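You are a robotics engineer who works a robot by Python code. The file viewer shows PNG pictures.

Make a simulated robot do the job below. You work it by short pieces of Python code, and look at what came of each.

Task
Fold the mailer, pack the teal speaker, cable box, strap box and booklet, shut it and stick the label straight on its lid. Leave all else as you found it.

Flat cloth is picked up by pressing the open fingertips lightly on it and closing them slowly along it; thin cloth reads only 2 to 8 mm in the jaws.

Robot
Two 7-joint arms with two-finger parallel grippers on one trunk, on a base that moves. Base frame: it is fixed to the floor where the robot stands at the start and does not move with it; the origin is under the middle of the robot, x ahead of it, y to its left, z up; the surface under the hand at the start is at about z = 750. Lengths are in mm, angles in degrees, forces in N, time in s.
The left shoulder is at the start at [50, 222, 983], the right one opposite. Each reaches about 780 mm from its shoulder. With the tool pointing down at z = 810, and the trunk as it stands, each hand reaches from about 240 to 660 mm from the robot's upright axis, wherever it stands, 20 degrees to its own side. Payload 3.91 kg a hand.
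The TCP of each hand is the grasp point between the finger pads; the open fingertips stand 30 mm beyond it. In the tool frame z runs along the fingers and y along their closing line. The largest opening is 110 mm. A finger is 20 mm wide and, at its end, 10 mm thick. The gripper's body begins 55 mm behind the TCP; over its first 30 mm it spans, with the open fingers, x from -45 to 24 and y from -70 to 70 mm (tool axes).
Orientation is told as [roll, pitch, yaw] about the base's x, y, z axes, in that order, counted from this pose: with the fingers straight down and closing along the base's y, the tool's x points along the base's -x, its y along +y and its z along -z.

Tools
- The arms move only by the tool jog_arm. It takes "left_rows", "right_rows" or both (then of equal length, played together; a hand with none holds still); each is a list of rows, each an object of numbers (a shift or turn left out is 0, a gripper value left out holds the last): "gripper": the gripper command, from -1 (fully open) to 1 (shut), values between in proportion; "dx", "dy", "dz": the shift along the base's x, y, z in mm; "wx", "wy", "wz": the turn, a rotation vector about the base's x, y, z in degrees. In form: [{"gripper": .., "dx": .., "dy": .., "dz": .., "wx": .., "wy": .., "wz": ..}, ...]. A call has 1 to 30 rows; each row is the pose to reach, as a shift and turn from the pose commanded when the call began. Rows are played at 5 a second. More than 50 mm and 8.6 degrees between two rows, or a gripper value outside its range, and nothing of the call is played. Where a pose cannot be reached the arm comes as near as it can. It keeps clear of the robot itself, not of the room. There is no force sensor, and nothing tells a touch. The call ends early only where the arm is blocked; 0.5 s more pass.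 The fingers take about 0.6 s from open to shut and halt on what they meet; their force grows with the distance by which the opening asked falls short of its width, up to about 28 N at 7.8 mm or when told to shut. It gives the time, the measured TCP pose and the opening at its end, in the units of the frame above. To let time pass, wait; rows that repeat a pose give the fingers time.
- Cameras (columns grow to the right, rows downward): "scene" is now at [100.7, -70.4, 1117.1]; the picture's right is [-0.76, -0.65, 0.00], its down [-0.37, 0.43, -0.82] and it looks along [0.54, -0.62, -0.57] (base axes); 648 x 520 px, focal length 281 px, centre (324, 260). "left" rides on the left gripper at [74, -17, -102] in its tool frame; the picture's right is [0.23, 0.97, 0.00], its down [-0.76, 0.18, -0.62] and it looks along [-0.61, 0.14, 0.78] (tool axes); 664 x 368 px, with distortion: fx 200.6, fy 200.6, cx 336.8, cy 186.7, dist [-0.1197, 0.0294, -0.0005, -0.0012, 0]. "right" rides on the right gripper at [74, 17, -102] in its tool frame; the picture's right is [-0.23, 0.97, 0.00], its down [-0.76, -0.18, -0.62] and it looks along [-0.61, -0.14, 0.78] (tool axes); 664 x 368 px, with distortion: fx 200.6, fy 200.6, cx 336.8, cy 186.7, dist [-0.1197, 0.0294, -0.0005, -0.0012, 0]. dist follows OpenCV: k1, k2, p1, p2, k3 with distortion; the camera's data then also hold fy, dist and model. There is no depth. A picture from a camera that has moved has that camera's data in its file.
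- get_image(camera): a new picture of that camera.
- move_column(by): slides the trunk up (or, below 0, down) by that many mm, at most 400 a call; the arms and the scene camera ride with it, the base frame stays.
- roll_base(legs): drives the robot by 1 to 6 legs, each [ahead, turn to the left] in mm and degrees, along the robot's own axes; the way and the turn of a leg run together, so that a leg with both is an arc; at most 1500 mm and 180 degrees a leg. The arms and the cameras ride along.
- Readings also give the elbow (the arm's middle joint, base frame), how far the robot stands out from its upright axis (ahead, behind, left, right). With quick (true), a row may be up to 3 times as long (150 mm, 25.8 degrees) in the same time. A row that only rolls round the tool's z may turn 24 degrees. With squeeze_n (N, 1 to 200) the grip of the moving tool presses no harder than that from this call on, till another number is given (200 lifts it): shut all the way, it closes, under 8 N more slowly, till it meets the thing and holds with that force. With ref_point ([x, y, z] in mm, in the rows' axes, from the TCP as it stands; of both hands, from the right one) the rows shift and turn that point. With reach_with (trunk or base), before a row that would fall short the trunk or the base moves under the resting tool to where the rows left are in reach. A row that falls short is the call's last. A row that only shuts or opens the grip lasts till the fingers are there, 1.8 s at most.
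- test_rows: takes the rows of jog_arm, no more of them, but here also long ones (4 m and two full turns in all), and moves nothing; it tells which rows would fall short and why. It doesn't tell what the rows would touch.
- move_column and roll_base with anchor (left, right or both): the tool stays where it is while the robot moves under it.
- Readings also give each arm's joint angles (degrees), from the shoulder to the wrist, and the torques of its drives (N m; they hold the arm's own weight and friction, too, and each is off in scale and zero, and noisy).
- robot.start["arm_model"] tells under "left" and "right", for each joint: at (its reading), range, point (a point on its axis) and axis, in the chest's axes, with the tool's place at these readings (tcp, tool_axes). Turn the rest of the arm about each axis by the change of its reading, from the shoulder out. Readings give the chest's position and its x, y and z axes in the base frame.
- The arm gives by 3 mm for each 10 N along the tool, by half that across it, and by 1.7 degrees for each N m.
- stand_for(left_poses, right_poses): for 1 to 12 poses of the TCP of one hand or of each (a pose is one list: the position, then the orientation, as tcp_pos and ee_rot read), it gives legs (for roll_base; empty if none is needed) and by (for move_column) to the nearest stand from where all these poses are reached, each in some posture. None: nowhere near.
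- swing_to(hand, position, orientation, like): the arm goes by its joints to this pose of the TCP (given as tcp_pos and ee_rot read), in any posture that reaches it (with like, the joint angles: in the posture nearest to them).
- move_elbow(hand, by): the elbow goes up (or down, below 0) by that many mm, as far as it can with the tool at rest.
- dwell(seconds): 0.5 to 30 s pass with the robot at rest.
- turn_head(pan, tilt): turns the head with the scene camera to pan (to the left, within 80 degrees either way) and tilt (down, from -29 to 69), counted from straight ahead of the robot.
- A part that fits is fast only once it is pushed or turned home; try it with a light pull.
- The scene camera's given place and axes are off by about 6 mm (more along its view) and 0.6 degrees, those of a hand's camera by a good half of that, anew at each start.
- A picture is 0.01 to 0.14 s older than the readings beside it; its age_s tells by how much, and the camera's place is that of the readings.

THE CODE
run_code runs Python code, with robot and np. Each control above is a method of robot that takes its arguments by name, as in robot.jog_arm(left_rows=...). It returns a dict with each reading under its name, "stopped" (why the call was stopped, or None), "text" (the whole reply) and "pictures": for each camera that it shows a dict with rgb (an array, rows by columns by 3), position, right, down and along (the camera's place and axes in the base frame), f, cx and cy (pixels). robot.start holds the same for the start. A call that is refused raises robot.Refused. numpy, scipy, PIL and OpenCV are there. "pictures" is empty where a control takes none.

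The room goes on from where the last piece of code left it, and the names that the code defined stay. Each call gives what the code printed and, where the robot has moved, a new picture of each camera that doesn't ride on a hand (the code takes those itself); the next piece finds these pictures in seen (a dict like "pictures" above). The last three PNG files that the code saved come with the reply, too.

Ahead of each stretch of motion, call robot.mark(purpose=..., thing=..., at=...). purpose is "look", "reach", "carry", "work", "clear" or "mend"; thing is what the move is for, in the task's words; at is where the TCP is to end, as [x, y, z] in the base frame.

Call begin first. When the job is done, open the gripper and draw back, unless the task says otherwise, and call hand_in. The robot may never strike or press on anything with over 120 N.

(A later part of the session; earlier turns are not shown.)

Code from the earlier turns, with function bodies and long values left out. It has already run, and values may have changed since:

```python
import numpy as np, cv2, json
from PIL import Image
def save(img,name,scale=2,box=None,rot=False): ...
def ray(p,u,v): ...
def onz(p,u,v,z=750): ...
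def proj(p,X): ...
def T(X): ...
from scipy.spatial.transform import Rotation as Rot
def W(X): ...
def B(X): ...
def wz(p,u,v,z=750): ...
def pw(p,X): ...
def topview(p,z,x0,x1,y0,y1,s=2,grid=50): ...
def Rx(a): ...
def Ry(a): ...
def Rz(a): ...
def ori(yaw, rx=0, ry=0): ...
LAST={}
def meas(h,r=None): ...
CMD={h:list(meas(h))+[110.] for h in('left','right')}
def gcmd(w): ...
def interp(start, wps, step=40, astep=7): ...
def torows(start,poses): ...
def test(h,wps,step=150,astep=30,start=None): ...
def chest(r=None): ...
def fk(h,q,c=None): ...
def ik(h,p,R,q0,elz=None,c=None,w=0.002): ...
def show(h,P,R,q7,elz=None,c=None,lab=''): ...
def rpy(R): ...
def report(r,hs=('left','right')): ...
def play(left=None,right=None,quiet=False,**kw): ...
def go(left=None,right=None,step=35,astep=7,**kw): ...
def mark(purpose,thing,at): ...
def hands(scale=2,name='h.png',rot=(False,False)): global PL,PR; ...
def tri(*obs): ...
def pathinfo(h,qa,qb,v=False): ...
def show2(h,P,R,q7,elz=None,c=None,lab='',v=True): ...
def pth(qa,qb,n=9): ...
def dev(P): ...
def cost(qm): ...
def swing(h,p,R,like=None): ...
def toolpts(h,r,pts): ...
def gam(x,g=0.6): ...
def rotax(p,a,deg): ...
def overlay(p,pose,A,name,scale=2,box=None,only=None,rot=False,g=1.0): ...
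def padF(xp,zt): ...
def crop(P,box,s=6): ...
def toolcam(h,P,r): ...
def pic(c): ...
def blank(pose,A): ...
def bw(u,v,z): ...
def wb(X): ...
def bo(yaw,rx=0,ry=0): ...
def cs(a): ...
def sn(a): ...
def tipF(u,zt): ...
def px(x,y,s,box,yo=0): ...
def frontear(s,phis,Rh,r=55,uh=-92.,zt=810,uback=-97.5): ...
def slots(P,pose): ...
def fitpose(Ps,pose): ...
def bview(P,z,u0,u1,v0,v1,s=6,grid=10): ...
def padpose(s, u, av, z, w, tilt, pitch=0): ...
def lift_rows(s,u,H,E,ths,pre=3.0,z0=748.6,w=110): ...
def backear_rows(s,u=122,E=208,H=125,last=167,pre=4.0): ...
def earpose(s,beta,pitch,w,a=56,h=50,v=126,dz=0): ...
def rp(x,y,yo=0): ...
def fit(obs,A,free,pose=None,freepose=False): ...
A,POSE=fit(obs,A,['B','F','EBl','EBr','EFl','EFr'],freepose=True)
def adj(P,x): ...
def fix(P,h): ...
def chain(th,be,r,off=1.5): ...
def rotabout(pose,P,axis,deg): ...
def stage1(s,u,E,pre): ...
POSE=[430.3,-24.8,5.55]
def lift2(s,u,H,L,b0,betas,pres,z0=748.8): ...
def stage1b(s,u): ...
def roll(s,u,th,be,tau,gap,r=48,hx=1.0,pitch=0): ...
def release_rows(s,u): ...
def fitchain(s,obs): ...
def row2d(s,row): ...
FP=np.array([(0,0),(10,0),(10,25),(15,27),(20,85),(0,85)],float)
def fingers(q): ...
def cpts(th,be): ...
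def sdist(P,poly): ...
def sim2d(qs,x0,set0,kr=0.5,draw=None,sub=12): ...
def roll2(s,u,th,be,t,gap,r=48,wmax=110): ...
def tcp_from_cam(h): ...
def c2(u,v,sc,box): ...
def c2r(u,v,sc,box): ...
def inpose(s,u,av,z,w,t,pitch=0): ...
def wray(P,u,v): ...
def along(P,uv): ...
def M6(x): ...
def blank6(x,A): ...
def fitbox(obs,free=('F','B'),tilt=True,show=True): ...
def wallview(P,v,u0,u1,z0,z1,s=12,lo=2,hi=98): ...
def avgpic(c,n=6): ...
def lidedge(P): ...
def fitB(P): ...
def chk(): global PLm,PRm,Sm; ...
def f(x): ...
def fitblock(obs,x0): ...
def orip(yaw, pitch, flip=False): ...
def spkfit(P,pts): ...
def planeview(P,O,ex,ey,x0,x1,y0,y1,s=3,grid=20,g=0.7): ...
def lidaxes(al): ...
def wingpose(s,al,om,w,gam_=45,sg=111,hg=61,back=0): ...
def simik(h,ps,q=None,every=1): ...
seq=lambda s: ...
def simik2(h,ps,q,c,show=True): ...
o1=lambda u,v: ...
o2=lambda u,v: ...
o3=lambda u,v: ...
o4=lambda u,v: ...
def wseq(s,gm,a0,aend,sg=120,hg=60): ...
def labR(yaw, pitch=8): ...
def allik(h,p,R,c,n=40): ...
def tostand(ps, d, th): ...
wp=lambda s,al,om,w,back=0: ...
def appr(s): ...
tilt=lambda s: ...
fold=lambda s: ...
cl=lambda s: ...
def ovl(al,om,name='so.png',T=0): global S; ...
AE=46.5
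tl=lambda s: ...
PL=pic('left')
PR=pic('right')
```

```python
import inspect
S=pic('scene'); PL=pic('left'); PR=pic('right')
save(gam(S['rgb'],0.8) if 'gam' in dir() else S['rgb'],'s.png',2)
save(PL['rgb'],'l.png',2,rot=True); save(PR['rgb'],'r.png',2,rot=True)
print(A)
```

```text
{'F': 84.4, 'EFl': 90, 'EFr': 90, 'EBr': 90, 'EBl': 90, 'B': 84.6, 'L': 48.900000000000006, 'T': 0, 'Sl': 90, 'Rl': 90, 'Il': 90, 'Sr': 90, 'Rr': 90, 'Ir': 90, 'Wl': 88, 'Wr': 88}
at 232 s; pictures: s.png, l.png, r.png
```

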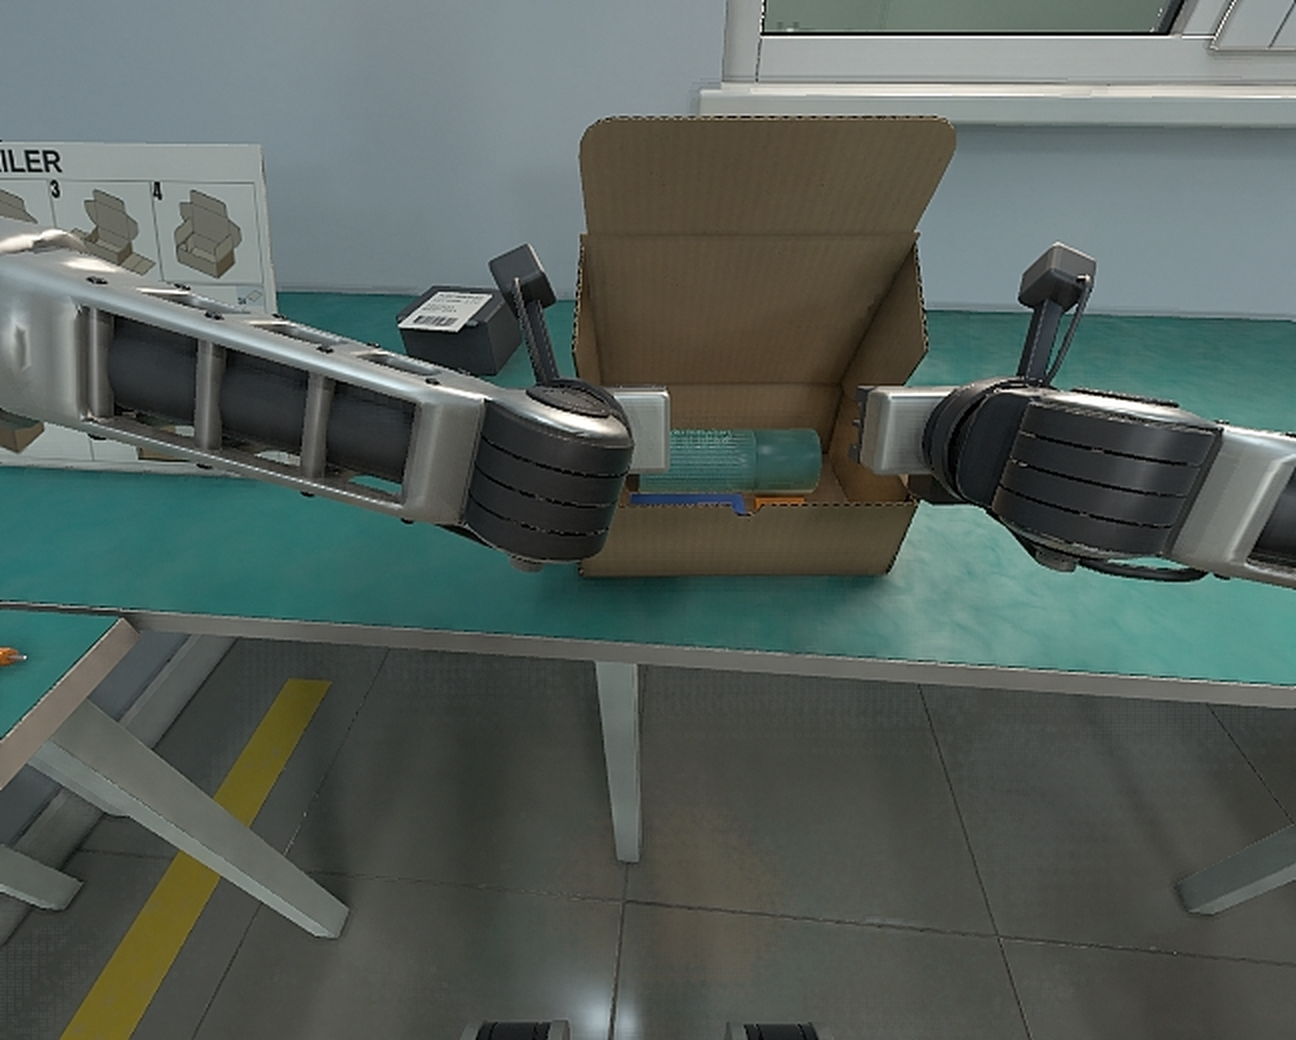

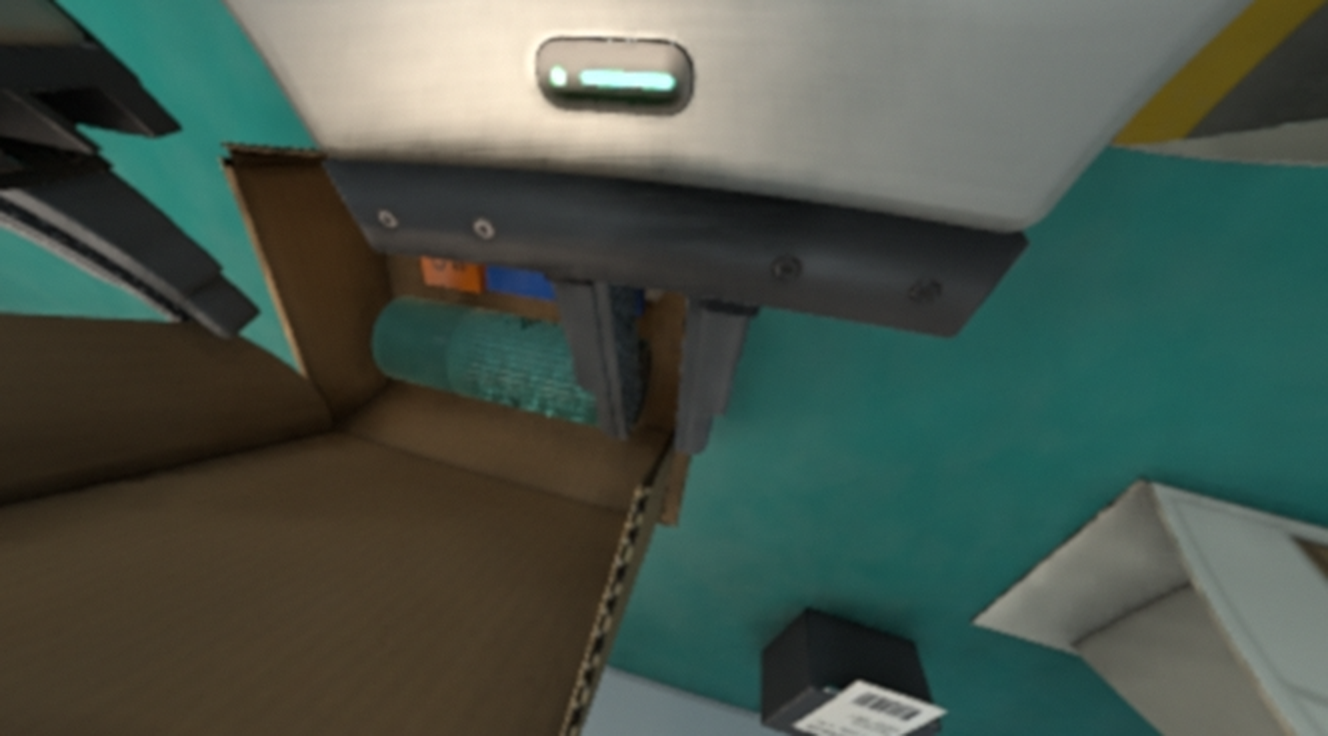

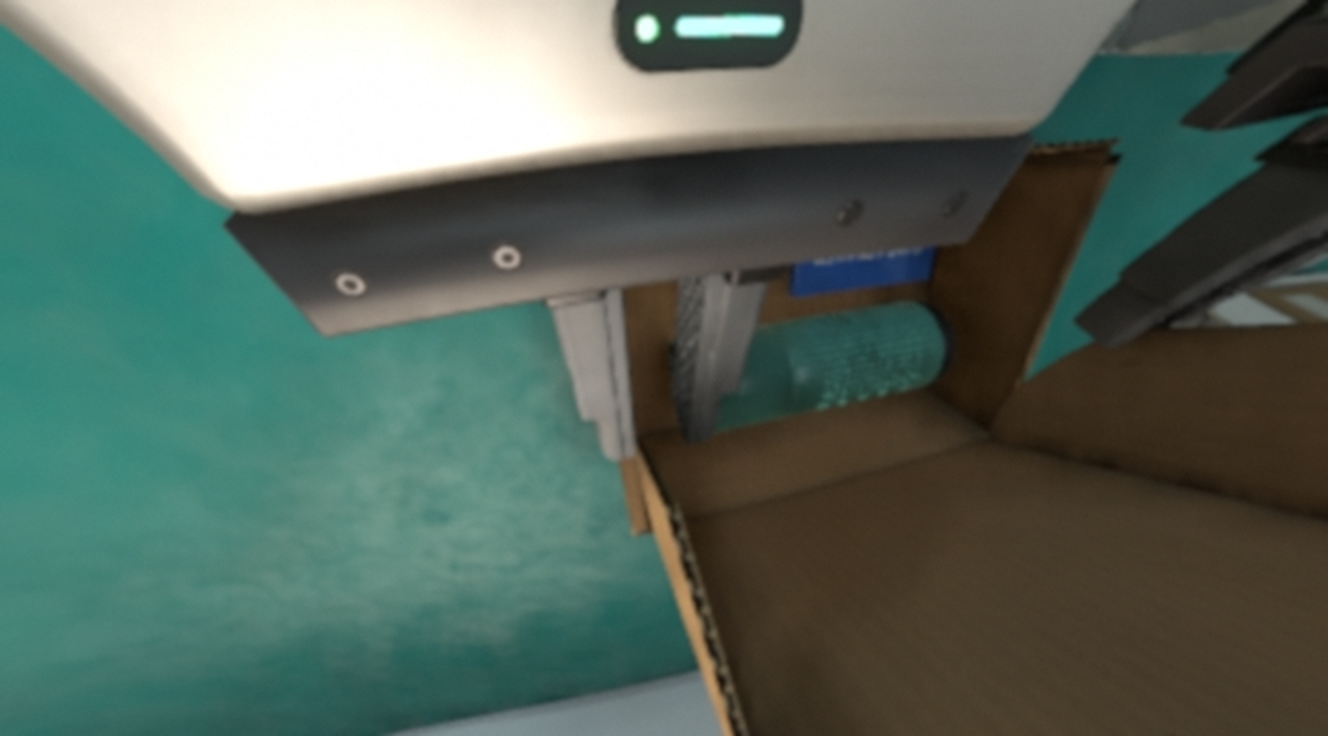

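```python
ovl(66,84)
overlay(PL,POSE,A,'lo.png',2,only=['L','T','Wl','Wr','F','Il','Ir','B'],g=0.7)
overlay(PR,POSE,A,'ro.png',2,only=['L','T','Wl','Wr','F','Il','Ir','B'],g=0.7)
print(LAST['r']['text'])
```

```text
clock: 232.3
left_tcp_pos: [477.3, -374.0, 881.5]
left_ee_rot: [1.0, 67.6, 131.2]
left_gripper_width: 16.2
left_joint angles: [101.9, 22.4, -107.3, 120.0, -153.4, 89.7, 108.1]
left_joint torques: [12.08, -0.93, 6.33, -1.59, -0.72, 0.16, -0.08]
left_elbow: [585.4, -71.0, 1032.6]
right_tcp_pos: [297.4, -520.3, 879.6]
right_ee_rot: [-0.4, 67.4, 129.1]
right_gripper_width: 16.2
right_joint angles: [78.0, 57.1, -83.2, 131.4, -163.1, 75.1, 81.8]
right_joint torques: [10.64, 0.69, 6.1, 0.9, -0.78, -0.07, -0.06]
right_elbow: [-87.8, -476.9, 946.1]
left joints allow a turn about the tool's z of: [320.0, -80.0]
right joints allow a turn about the tool's z of: [100.0, -290.0]
trunk travel left (down, up): [-223.0, 260.0]
robot x, y, heading: [128.5, -12.1, -51.0]
stands out: [531.0, 293.0, 380.0, 522.0]
chest position: [131.0, -12.9, 982.2]
chest axes: [[0.6259, -0.7799, 0.0], [0.7799, 0.6259, 0.0], [0.0, 0.0, 1.0]]
head pan, tilt: [0.0, 42.0]
at 232 s; pictures: so.png, lo.png, ro.png
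```

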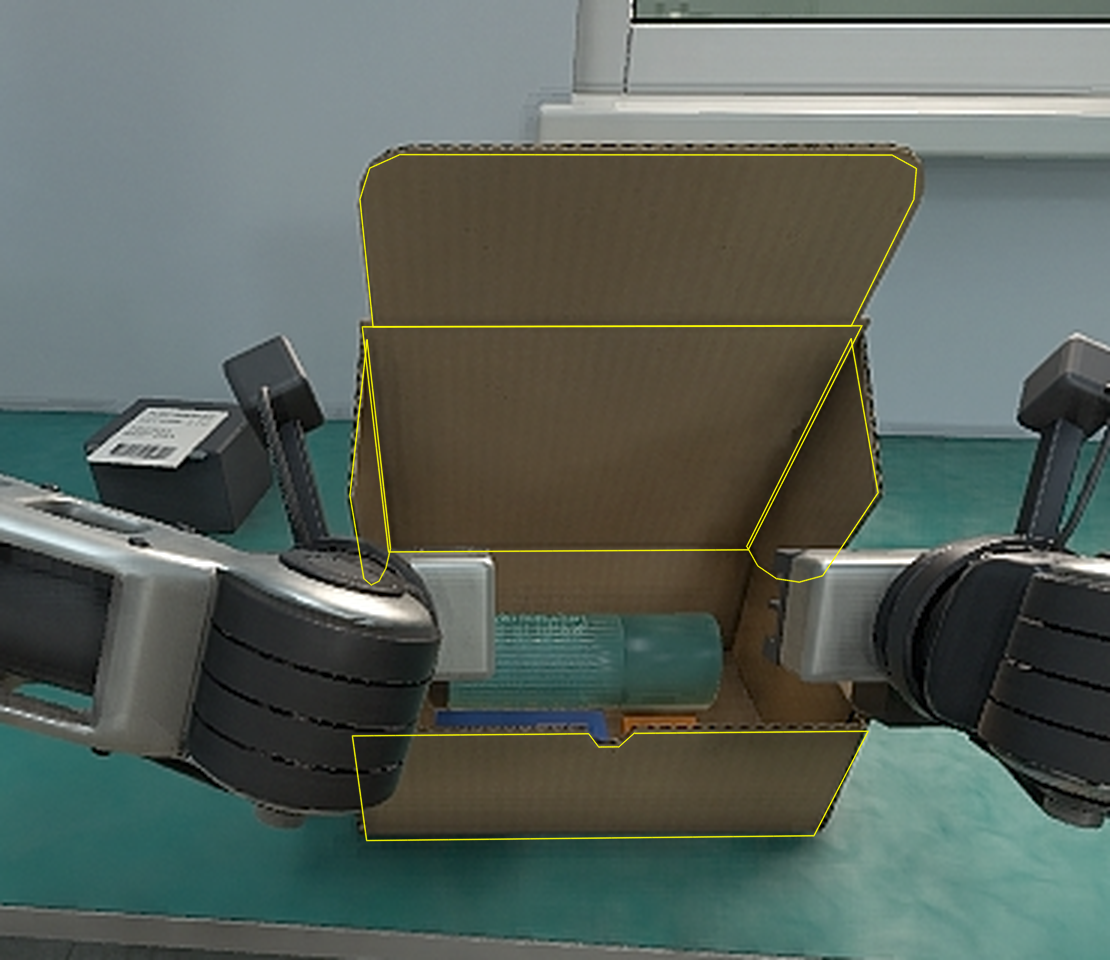

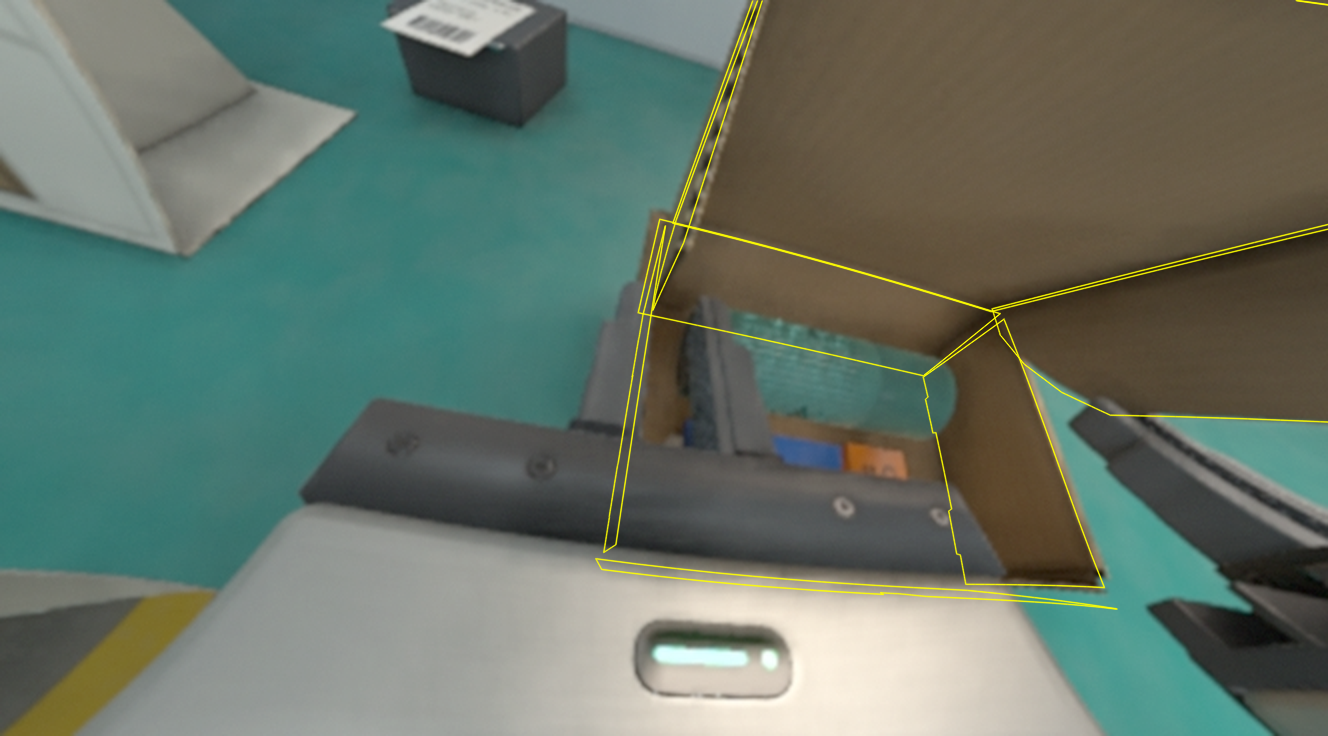

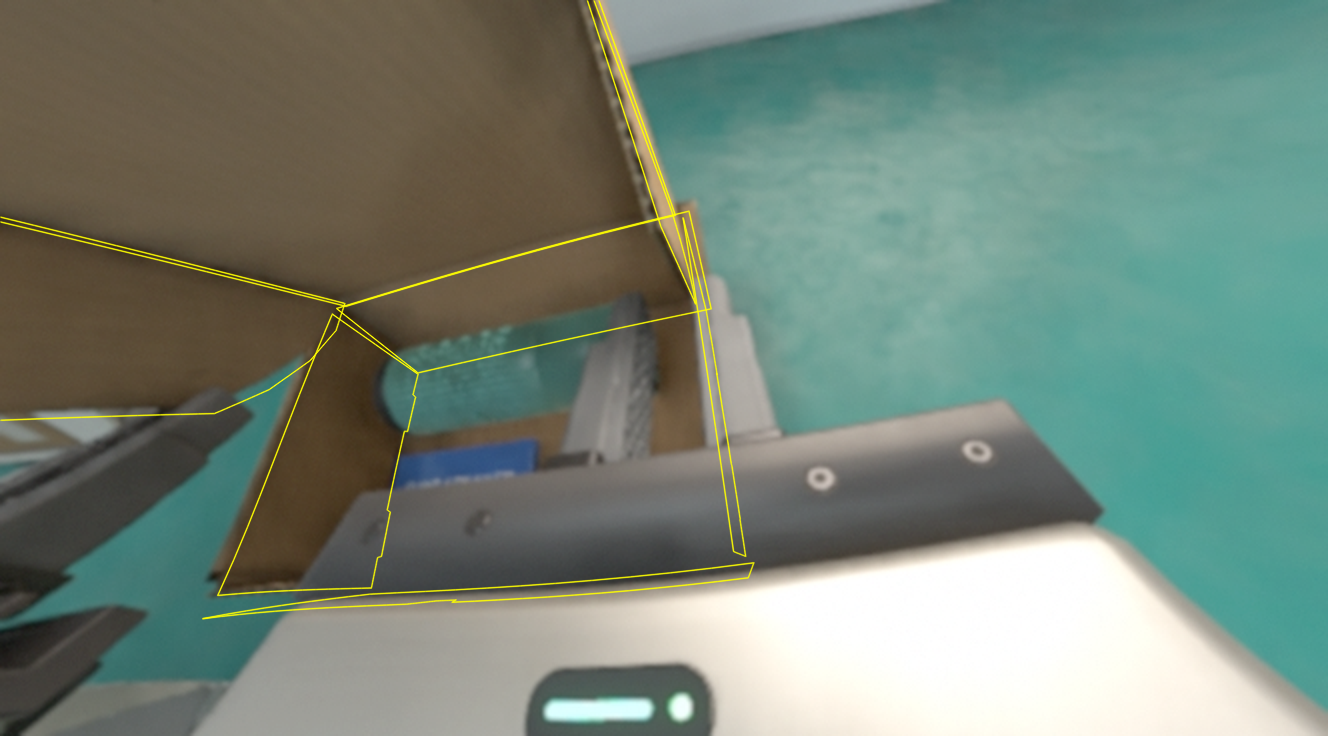

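```python
print(FP)
PL=avgpic('left',4); PR=avgpic('right',4); S=avgpic('scene',4)
O,es,eh,ev=lidaxes(66)
ims=[]
for P_,s in((PL,-1),(PR,1),(S,-1)):
    d=s*ev*cs(85)+eh*sn(85)
    ims.append(planeview(P_,O+s*116.5*ev,es,d,-10,200,-20,100,s=3,g=0.55))
Image.fromarray(np.vstack(ims)).save('w.png')
# finger profile of the right hand as seen from the left camera and vice versa
ims=[]
for P_,h in((PL,'right'),(PR,'left')):
    p,R=meas(h)
    ims.append(planeview(P_,p+R[:,0]*10,R[:,2],R[:,1],-70,50,-50,50,s=6,grid=10,g=0.7))
Image.fromarray(np.hstack(ims)).save('f.png')
ims=[]
for P_,h in((PL,'left'),(PR,'right')):
    p,R=meas(h)
    ims.append(planeview(P_,p+R[:,0]*10,R[:,2],R[:,1],-70,50,-50,50,s=6,grid=10,g=0.7))
Image.fromarray(np.hstack(ims)).save('f2.png')
```

```text
[[ 0.  0.]
 [10.  0.]
 [10. 25.]
 [15. 27.]
 [20. 85.]
 [ 0. 85.]]
at 232 s; pictures: w.png, f.png, f2.png
```

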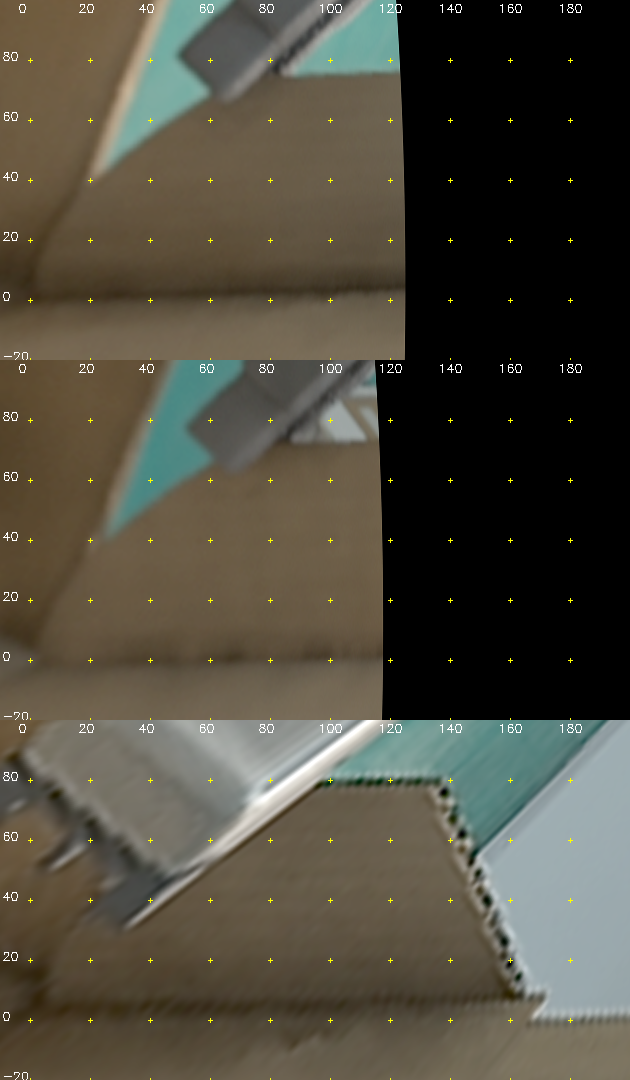

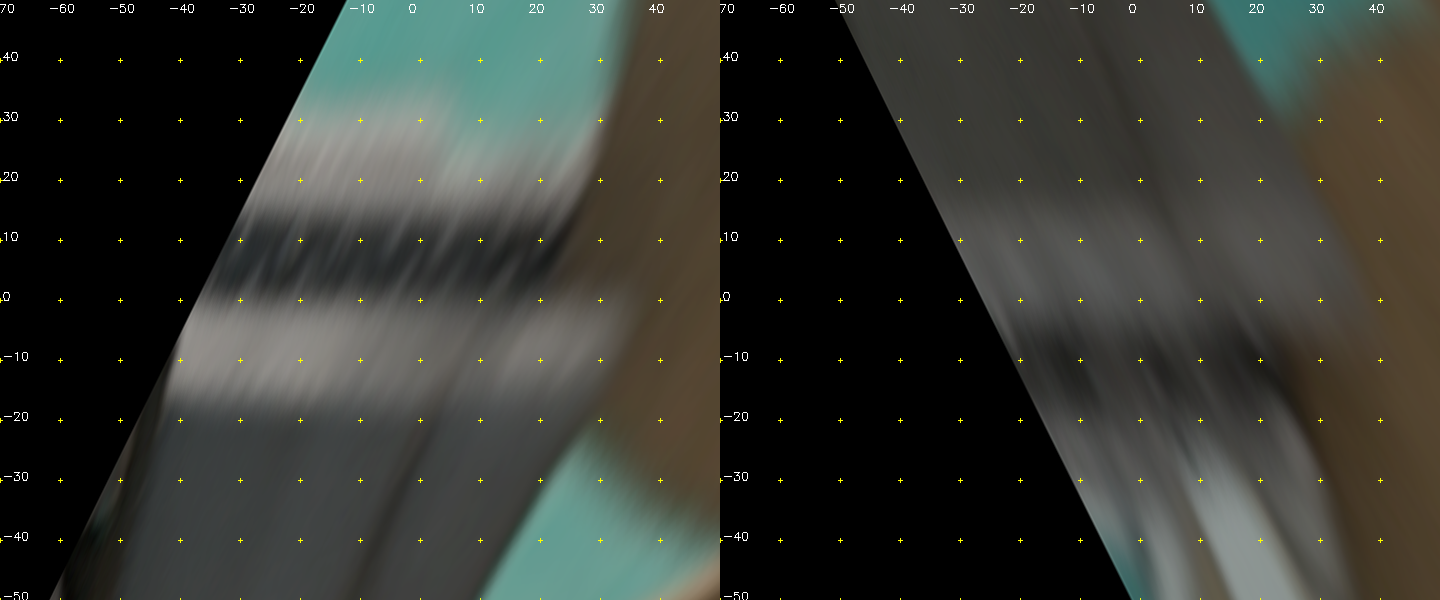

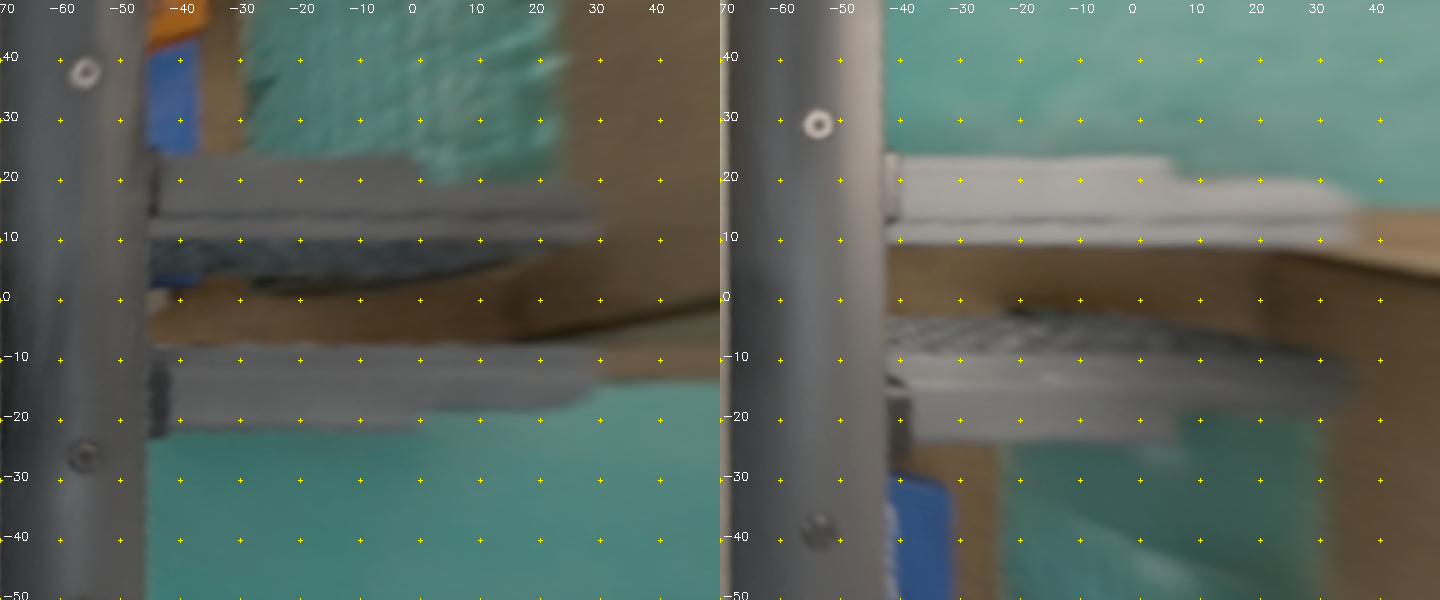

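```python
LL=171.
def tuckaxes(al,T):
    O,es,eh,ev=lidaxes(al); H=O+LL*es; t=es*cs(T)+eh*sn(T); n=-eh*cs(T)+es*sn(T)  # n: outer normal
    return H,t,n,ev
def tp(s,al,T,w,r=42,ov=18,g=0,flip=False):
    H,t,n,ev=tuckaxes(al,T)
    z=-s*ev*cs(g)-t*sn(g); x=-t*cs(g)+s*ev*sn(g)
    if flip: x=-x
    tip=H+r*t+s*(112-ov)*ev
    return (tip-30*z,np.c_[x,np.cross(z,x),z],float(w))
path=[(66,0),(64,20),(60,40),(54,60),(46,80),(38,96),(28,98),(18,96)]
c=chest()[0]
for h,s in(('left',1),('right',-1)):
    print(h,LAST['r'][h+'_joint angles'])
    for al,T in((66,0),(18,96)):
        p,R,w=tp(s,al,T,0); sols=allik(h,p,R,c,30)
        print(al,T,p.round(0),wb(p).round(0))
        for q,el,m in sols[:30:3]: print('   ',q.round(0),el.round(0),round(m))
```

```text
left [101.9, 22.4, -107.3, 120.0, -153.4, 89.7, 108.1]
66 0 [ 417.   95. 1031.] [   7.  124. 1031.]
    [ 85.  47. -73.  82. -16.  51.  82.] [153. 424. 969.] 62
    [ 76.  44. -58.  82. -29.  54.  91.] [157. 415. 938.] 61
    [ 61.  31. -28.  82. 123. -66. -74.] [171. 366. 871.] 41
    [ 117.   44. -124.   82.   29.   54.   53.] [ 143.  413. 1076.] 23
    [-58. 139.  48.  82.  37.  57.  48.] [ 142.  403. 1095.] 8
    [ 108.   47. -109.   82. -164.  -51. -119.] [ 145.  423. 1045.] 0
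    [ -50.  147.   31.   82. -127.  -64. -140.] [ 142.  373. 1134.] 0
    [129. -15. 147.  82. 116. 114.  35.] [ 172.  151. 1153.] 0
18 96 [333.  86. 849.] [-77. 124. 849.]
    [ 25.  35. -22. 101. 121. -61. 125.] [ 59. 382. 764.] 43
    [ 42.  52. -52. 101. -30.  45. -74.] [ 78. 443. 845.] 43
    [ 22.  26. -12. 101. 111. -69. 130.] [ 55. 344. 739.] 42
    [  89.   55. -114.  101.   23.   43. -115.] [121. 453. 970.] 33
    [ 103.   49. -134.  101. -140.  -49.   52.] [ 139.  436. 1014.] 13
    [ -64.  145.   21.  101. -117.  -63.   38.] [ 169.  382. 1075.] 2
    [ 53.  56. -68. 101. 164. -42.  95.] [ 89. 454. 879.] 0
    [  28.  -18.   28.  101.   72. -115.  131.] [ 86. 135. 738.] 0
right [78.0, 57.1, -83.2, 131.4, -163.1, 75.1, 81.8]
66 0 [ 443. -152. 1031.] [   7. -124. 1031.]
    [ 97.  39. -93.  54.   3.  81.  70.] [ 180. -396. 1010.] 34
    [ 74.  29. -36.  54. 137. -88. -89.] [ 195. -362.  923.] 27
    [ 110.   35. -125.   54.   28.   84.   58.] [ 178. -382. 1060.] 22
    [ 69.   8.  11.  54. -86. 109. 100.] [ 218. -272.  894.] 6
    [ 104.   38. -110.   54. -164.  -82. -116.] [ 178. -392. 1037.] 0
    [ 71.   2.  23.  54. -99. 115. 100.] [ 223. -246.  901.] 0
18 96 [ 358. -161.  849.] [ -77. -124.  849.]
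    [ 51.  49. -55.  79. -24.  74. -79.] [ 104. -441.  862.] 41
    [ 40.  41. -32.  79. -40.  80. -69.] [  98. -413.  816.] 35
    [ 39.  40. -29.  79. 137. -81. 113.] [  98. -408.  810.] 27
    [ 100.   47. -135.   79. -153.  -75.   66.] [ 151. -432. 1007.] 11
    [  91.   51. -119.   79. -164.  -72.   74.] [ 138. -446.  977.] 0
    [  91.   51. -119.   79. -164.  -72.   74.] [ 138. -446.  977.] 0
    [  35.    4.   19.   79.   93. -115.  128.] [ 124. -253.  752.] 0
at 232 s; pictures: none, as the robot has not moved
```

```python
from scipy.spatial import cKDTree
from scipy.spatial.transform import Slerp
def handcloud(h,w):
    pts=[]
    for sg in(-1,1):
        for z in np.arange(-55,31,6):
            for x in(-10-max(0,(10-z))*0.2,0,10):
                for y in(w/2,w/2+(10 if z>2 else 15)): pts.append((x,sg*y,z))
    for z in(-55,-70,-85,-100):
        for x in np.linspace(-45,24,6):
            for y in np.linspace(-70,70,12): pts.append((x,y,z))
    for z in np.arange(-110,-230,-15):
        for a in range(0,360,30): pts.append((48*cs(a),48*sn(a),z))
    cy=-17 if h=='left' else 17
    for d in np.array(np.meshgrid([-18,0,18],[-22,0,22],[-25,-5,10])).reshape(3,-1).T: pts.append(np.array([78,cy,-102])+d)
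    return np.array(pts,float)
def polycloud(P,st=5):
    from matplotlib.path import Path
def fillpoly(P,st=5):
    O=P[0]; ex=(P[1]-O)/np.linalg.norm(P[1]-O); n=np.cross(ex,P[-1]-O); n/=np.linalg.norm(n); ey=np.cross(n,ex)
    Q=np.c_[(P-O)@ex,(P-O)@ey].astype(np.float32); out=[]
    for x in np.arange(Q[:,0].min(),Q[:,0].max()+1,st):
        for y in np.arange(Q[:,1].min(),Q[:,1].max()+1,st):
            if cv2.pointPolygonTest(Q,(float(x),float(y)),False)>=0: out.append(O+x*ex+y*ey)
    for i in range(len(P)): out+=list(np.linspace(P[i],P[(i+1)%len(P)],int(np.linalg.norm(P[i]-P[(i+1)%len(P)])/3)+2))
    return np.array(out)
def boxcloud(al,T,om=86):
    m=blank(POSE,dict(A,L=180-al-A['B'],Wl=om,Wr=om,T=T))
    return np.vstack([fillpoly(m[k]) for k in('F','B','L','T','Wl','Wr','Sl','Sr','Rl','Rr','Il','Ir')])
def clear(h,ps,cloud):
    tr=cKDTree(cloud); return [round(float(tr.query(p+handcloud(h,w)@R.T)[0].min())) for p,R,w in ps]
def bez(P,s):
    P=[np.array(p,float) for p in P]
    while len(P)>1: P=[a+(b-a)*s for a,b in zip(P[:-1],P[1:])]
    return P[0]
BC=boxcloud(66,0)
p0,R0_,_=CMD['left']; pb=p0-R0_[:,2]*35
q0=ik('left',pb,R0_,np.array(LAST['r']['left_joint angles'],float))[0]
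pe,Re,_=tp(1,66,0,40); ps_=pe-Re[:,2]*45
q1=ik('left',ps_,Re,np.array([85,47,-73,82,-16,51,82.]))[0]
print(q0.round(0),q1.round(0))
N=16; LP=[(p0-R0_[:,2]*15,R0_,16.),(pb,R0_,18.)]
for i in range(1,N+1):
    s=i/N; R=fk('left',q0+(q1-q0)*s)[1]
    if i==N: R=Re
    LP.append((bez([pb,bw(-110,170,930),bw(-30,235,1030),ps_],s),R,18+22*s))
print([round(np.degrees(Rot.from_matrix(a[1]@b[1].T).magnitude()),1) for a,b in zip(LP[:-1],LP[1:])])
print(clear('left',LP,BC)); print([tuple((Rz(-POSE[2])@R[:,2]).round(2)) for p,R,w in LP[::3]])
simik('left',LP,every=2)
```

```text
[ 104.   27. -106.  130. -150.   99.  111.] [ 84.  52. -72.  81. -14.  57.  81.]
[np.float64(0.0), np.float64(9.2), np.float64(9.3), np.float64(9.4), np.float64(9.5), np.float64(9.7), np.float64(9.8), np.float64(10.0), np.float64(10.1), np.float64(10.3), np.float64(10.4), np.float64(10.5), np.float64(10.7), np.float64(10.8), np.float64(10.9), np.float64(10.9), np.float64(11.0)]
[6, 19, 24, 26, 28, 31, 34, 38, 36, 40, 49, 58, 61, 52, 43, 39, 37, 33]
[(np.float64(0.92), np.float64(-0.0), np.float64(-0.38)), (np.float64(0.76), np.float64(0.08), np.float64(-0.64)), (np.float64(0.39), np.float64(0.01), np.float64(-0.92)), (np.float64(0.02), np.float64(-0.26), np.float64(-0.97)), (np.float64(-0.19), np.float64(-0.64), np.float64(-0.74)), (np.float64(-0.15), np.float64(-0.93), np.float64(-0.32))]
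l [365.  82. 888.] [ 103.   28. -108.  127. -152.   95.  110.] 0.0 el [ 203.  341. 1040.] wr [190.  64. 961.]
l [338.  89. 903.] [ 106.   29. -100.  129. -137.   99.  108.] 0.0 el [ 197.  347. 1051.] wr [ 178.   63. 1002.]
l [330. 109. 921.] [ 107.   34.  -90.  123. -113.   98.  101.] 0.0 el [ 184.  368. 1058.] wr [ 208.   81. 1065.]
l [330. 128. 942.] [107.  38. -83. 112. -94.  98.  93.] 0.0 el [ 173.  386. 1055.] wr [ 256.  117. 1117.]
l [338. 144. 965.] [105.  41. -77.  98. -79.  99.  88.] 0.0 el [ 167.  398. 1046.] wr [ 310.  170. 1151.]
l [351. 156. 987.] [101.  42. -72.  85. -66. 100.  86.] 0.0 el [ 165.  404. 1034.] wr [ 358.  231. 1161.]
l [ 367.  163. 1006.] [ 96.  43. -67.  75. -54.  97.  87.] 0.0 el [ 164.  409. 1016.] wr [ 391.  288. 1148.]
l [ 385.  161. 1021.] [ 89.  45. -62.  72. -43.  88.  89.] 0.0 el [159. 417. 989.] wr [ 405.  327. 1112.]
l [ 404.  150. 1030.] [ 79.  48. -57.  76. -33.  71.  91.] 0.0 el [148. 428. 954.] wr [ 400.  337. 1061.]
l [ 412.  140. 1031.] [ 73.  48. -54.  81. -28.  60.  90.] 0.0 el [141. 431. 933.] wr [ 392.  329. 1031.]
at 232 s; pictures: none, as the robot has not moved
```

```python
N=21; LP=[(p0-R0_[:,2]*15,R0_,16.),(pb,R0_,18.)]
for i in range(1,N+1):
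    s=i/N; R=fk('left',q0+(q1-q0)*s)[1]
    if i==N: R=Re
    LP.append((bez([pb,bw(-110,170,930),bw(-30,235,1030),ps_],s),R,18+22*s))
pr,Rr,_=CMD['right']; pbr=pr-Rr[:,2]*35; Rv=bo(180); pwait=bw(-60,-215,975)
RP=[(pr-Rr[:,2]*15,Rr,16.),(pbr,Rr,18.)]
sl=Slerp([0,1],Rot.from_matrix([Rr,Rv])); M=14
for i in range(1,M+1):
    s=i/M; RP.append((bez([pbr,bw(-105,-150,915),pwait],s),sl(s).as_matrix(),18+42*s))
print(clear('right',RP,BC)); simik('right',RP,every=3)
print(robot.test_rows(left_rows=torows(CMD['left'],LP))['text'])
print(robot.test_rows(right_rows=torows(CMD['right'],RP))['text'])
for al,T in path: print(al,T,clear('right',RP[-1:],boxcloud(al,T)),end=' ')
```

```text
[5, 18, 25, 28, 30, 33, 35, 36, 37, 38, 39, 40, 43, 48, 53, 49]
r [ 389. -150.  888.] [  79.   51.  -83.  130. -162.   75.   80.] 0.0 el [ 135. -445.  948.] wr [ 214. -168.  961.]
r [ 362. -163.  902.] [  85.   54.  -79.  133. -143.   79.   75.] 0.0 el [ 125. -456.  968.] wr [ 202. -180. 1003.]
r [ 355. -182.  915.] [  90.   55.  -75.  127. -120.   84.   65.] 0.0 el [ 124. -458.  989.] wr [ 225. -195. 1053.]
r [ 357. -202.  931.] [  95.   53.  -72.  115. -102.   92.   54.] 0.0 el [ 132. -450. 1005.] wr [ 266. -212. 1097.]
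r [ 367. -225.  951.] [ 99.  47. -72.  99. -91. 103.  45.] 0.0 el [ 148. -432. 1020.] wr [ 320. -230. 1135.]
r [ 385. -250.  975.] [103.  39. -75.  76. -85. 115.  33.] 0.0 el [ 171. -400. 1042.] wr [ 385. -250. 1165.]
every row is in reach
every row is in reach
66 0 [49] 64 20 [36] 60 40 [46] 54 60 [59] 46 80 [63] 38 96 [60] 28 98 [68] 18 96 [85]
at 232 s; pictures: scene
```

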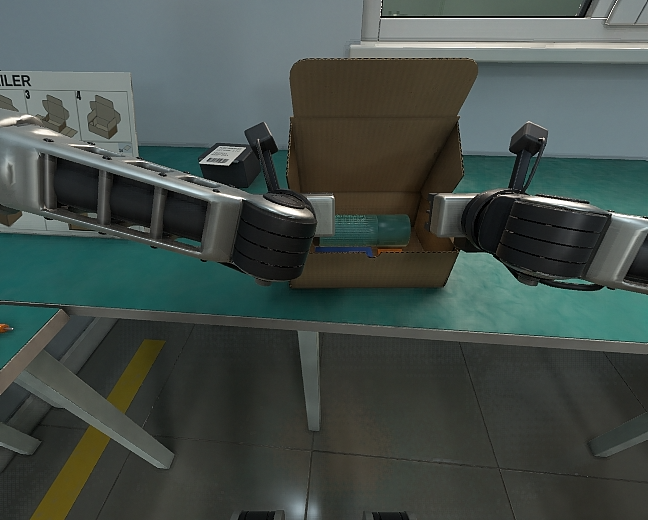

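```python
Rv=bo(180,0,-12); pwait=bw(-55,-215,965)
RP=[(pr-Rr[:,2]*15,Rr,16.),(pbr,Rr,18.)]
sl=Slerp([0,1],Rot.from_matrix([Rr,Rv])); M=14
for i in range(1,M+1):
    s=i/M; RP.append((bez([pbr,bw(-105,-150,915),pwait],s),sl(s).as_matrix(),18+42*s))
print(clear('right',RP,BC),[clear('right',RP[-1:],boxcloud(al,T)) for al,T in path])
print(robot.test_rows(right_rows=torows(CMD['right'],RP))['text'])
mark('reach','mailer lid tuck flap',pe)
r=play(left=LP,right=RP)
PL=avgpic('left',3); PR=avgpic('right',3)
ovl(66,85)
overlay(PL,POSE,A,'lo.png',2,only=['L','T','Wl','Wr','F','Il','Ir','B'],g=0.7)
overlay(PR,POSE,A,'ro.png',2,only=['L','T','Wl','Wr','F','Il','Ir','B'],g=0.7)
```

```text
[5, 18, 25, 27, 30, 32, 33, 34, 34, 34, 35, 37, 39, 43, 49, 56] [[56], [38], [42], [58], [59], [58], [63], [78]]
every row is in reach
left at [ 413.2  139.  1031.4] err [ 1.  -0.6  0. ] rot err [-0.1 -0.  -0.3] w 40.4 q [75, 39, -52, 74, -32, 64, 91] el [136. 415. 930.]
right at [ 389.7 -248.2  962.9] err [-0.3  0.8 -2.1] rot err [-0.1  0.1 -0.2] w 60.2 q [102, 54, -73, 94, -89, 106, 39] el [ 162. -431. 1023.]
t 237.6 chest [-114.2   -4.7  980. ] stopped None
at 238 s; pictures: scene, so.png, lo.png, ro.png
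```

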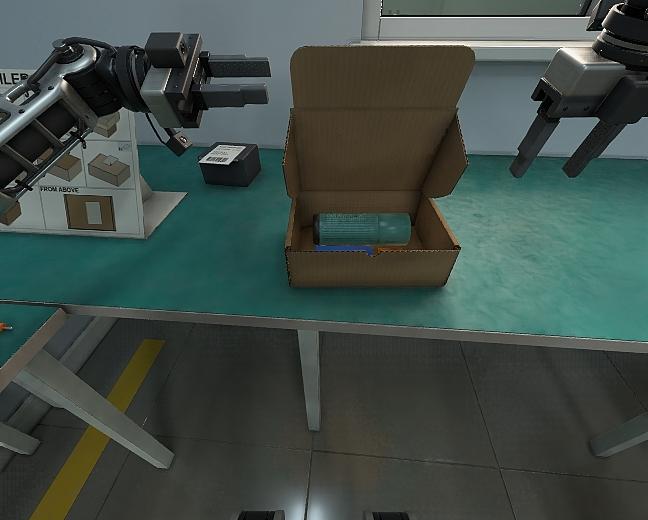

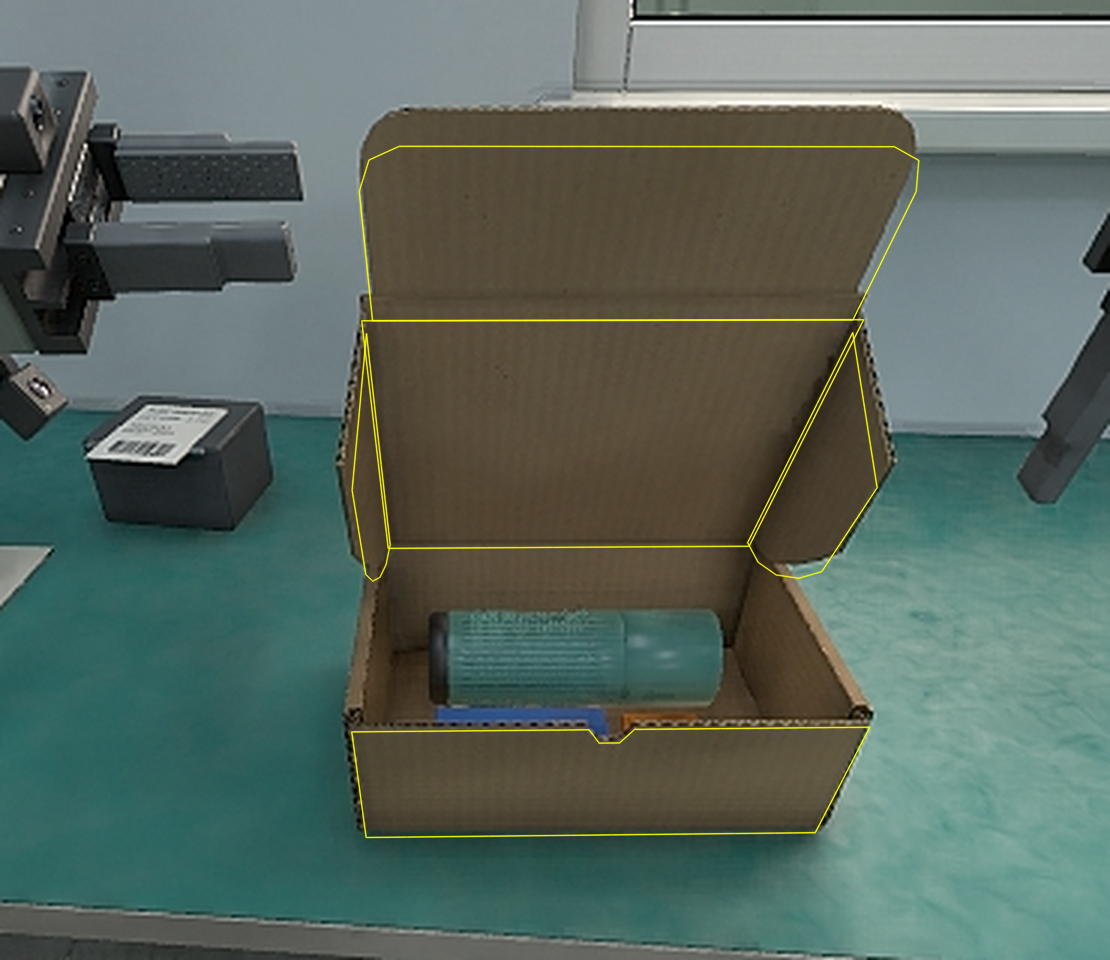

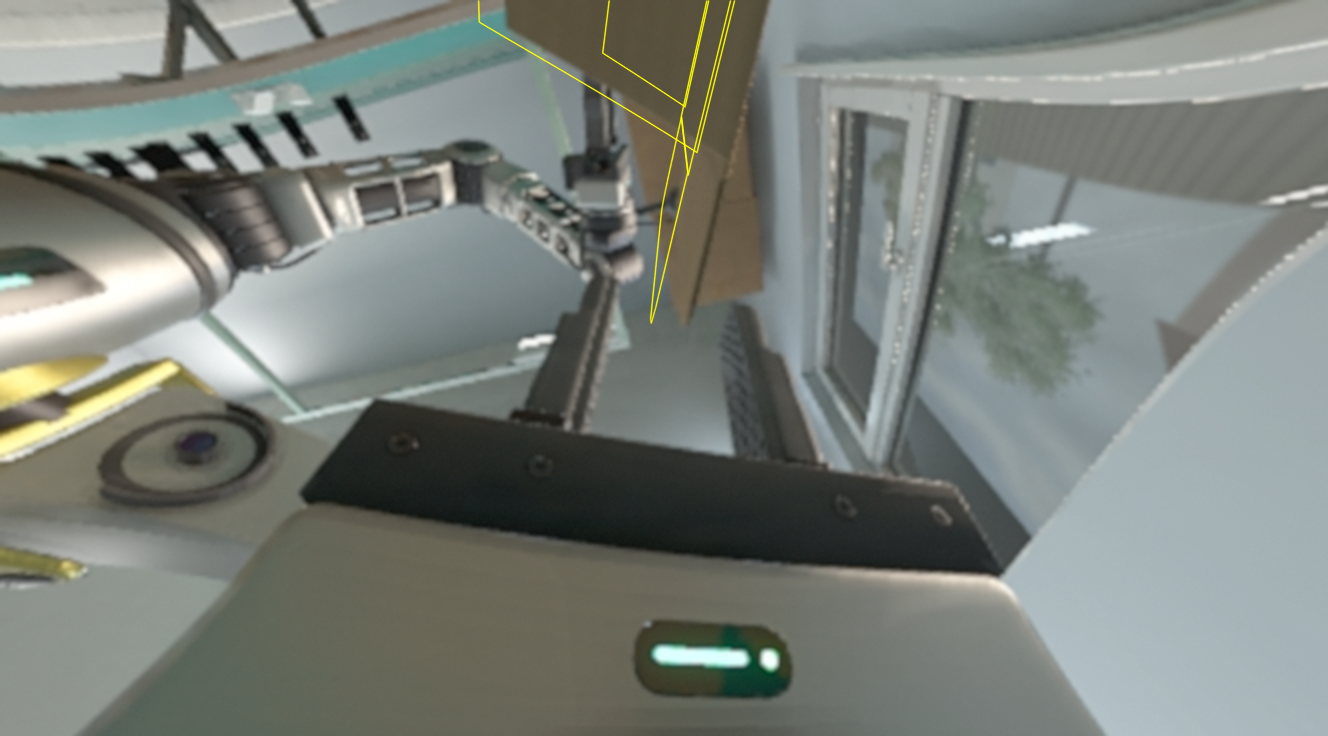

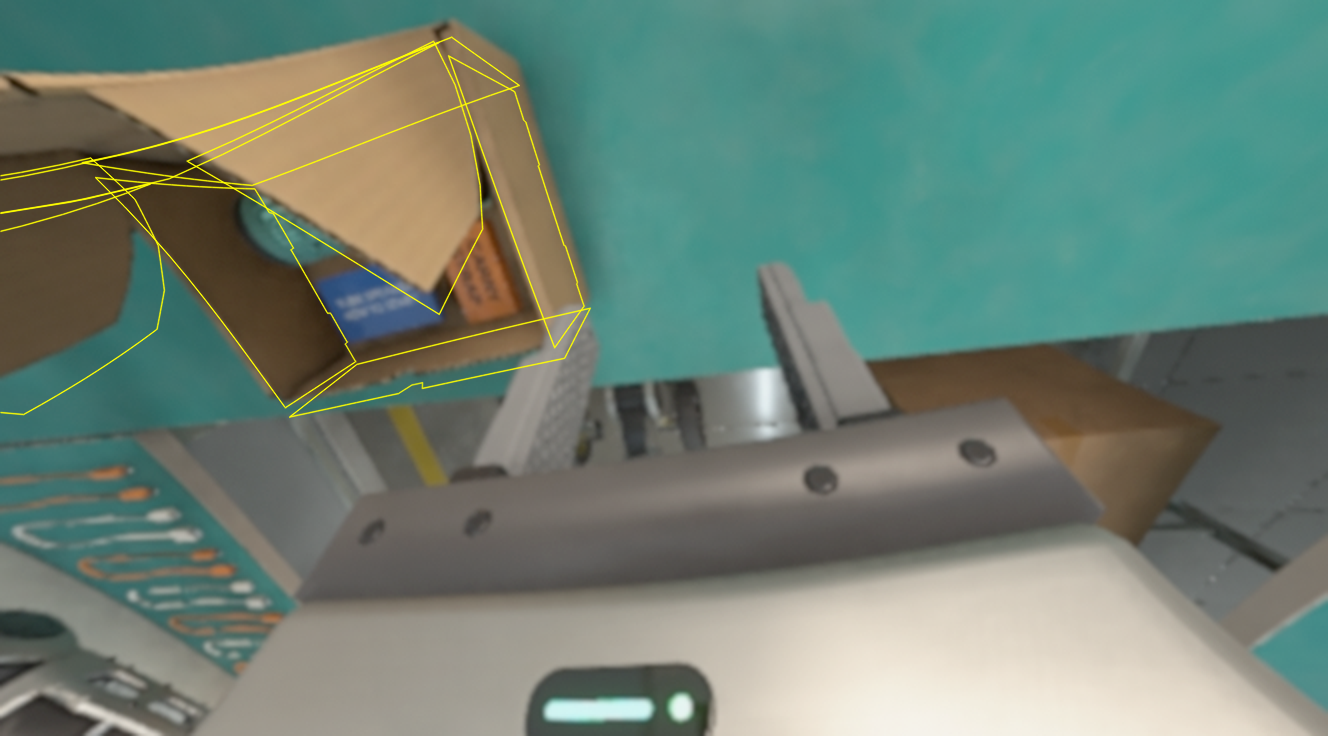

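```python
S=avgpic('scene',5); PR=avgpic('right',5)
save(gam(S['rgb'],0.7),'s.png',7,box=(275,95,480,260))
a=Image.fromarray(gam(PR['rgb'],0.7)).crop((170,0,310,110)).resize((840,660),Image.LANCZOS)
b=Image.fromarray(gam(PR['rgb'],0.5)).crop((10,60,130,170)).resize((720,660),Image.LANCZOS)
Image.fromarray(np.hstack([a,b])).save('r.png')
ovl(73,75)
```

```text
at 238 s; pictures: s.png, r.png, so.png
```

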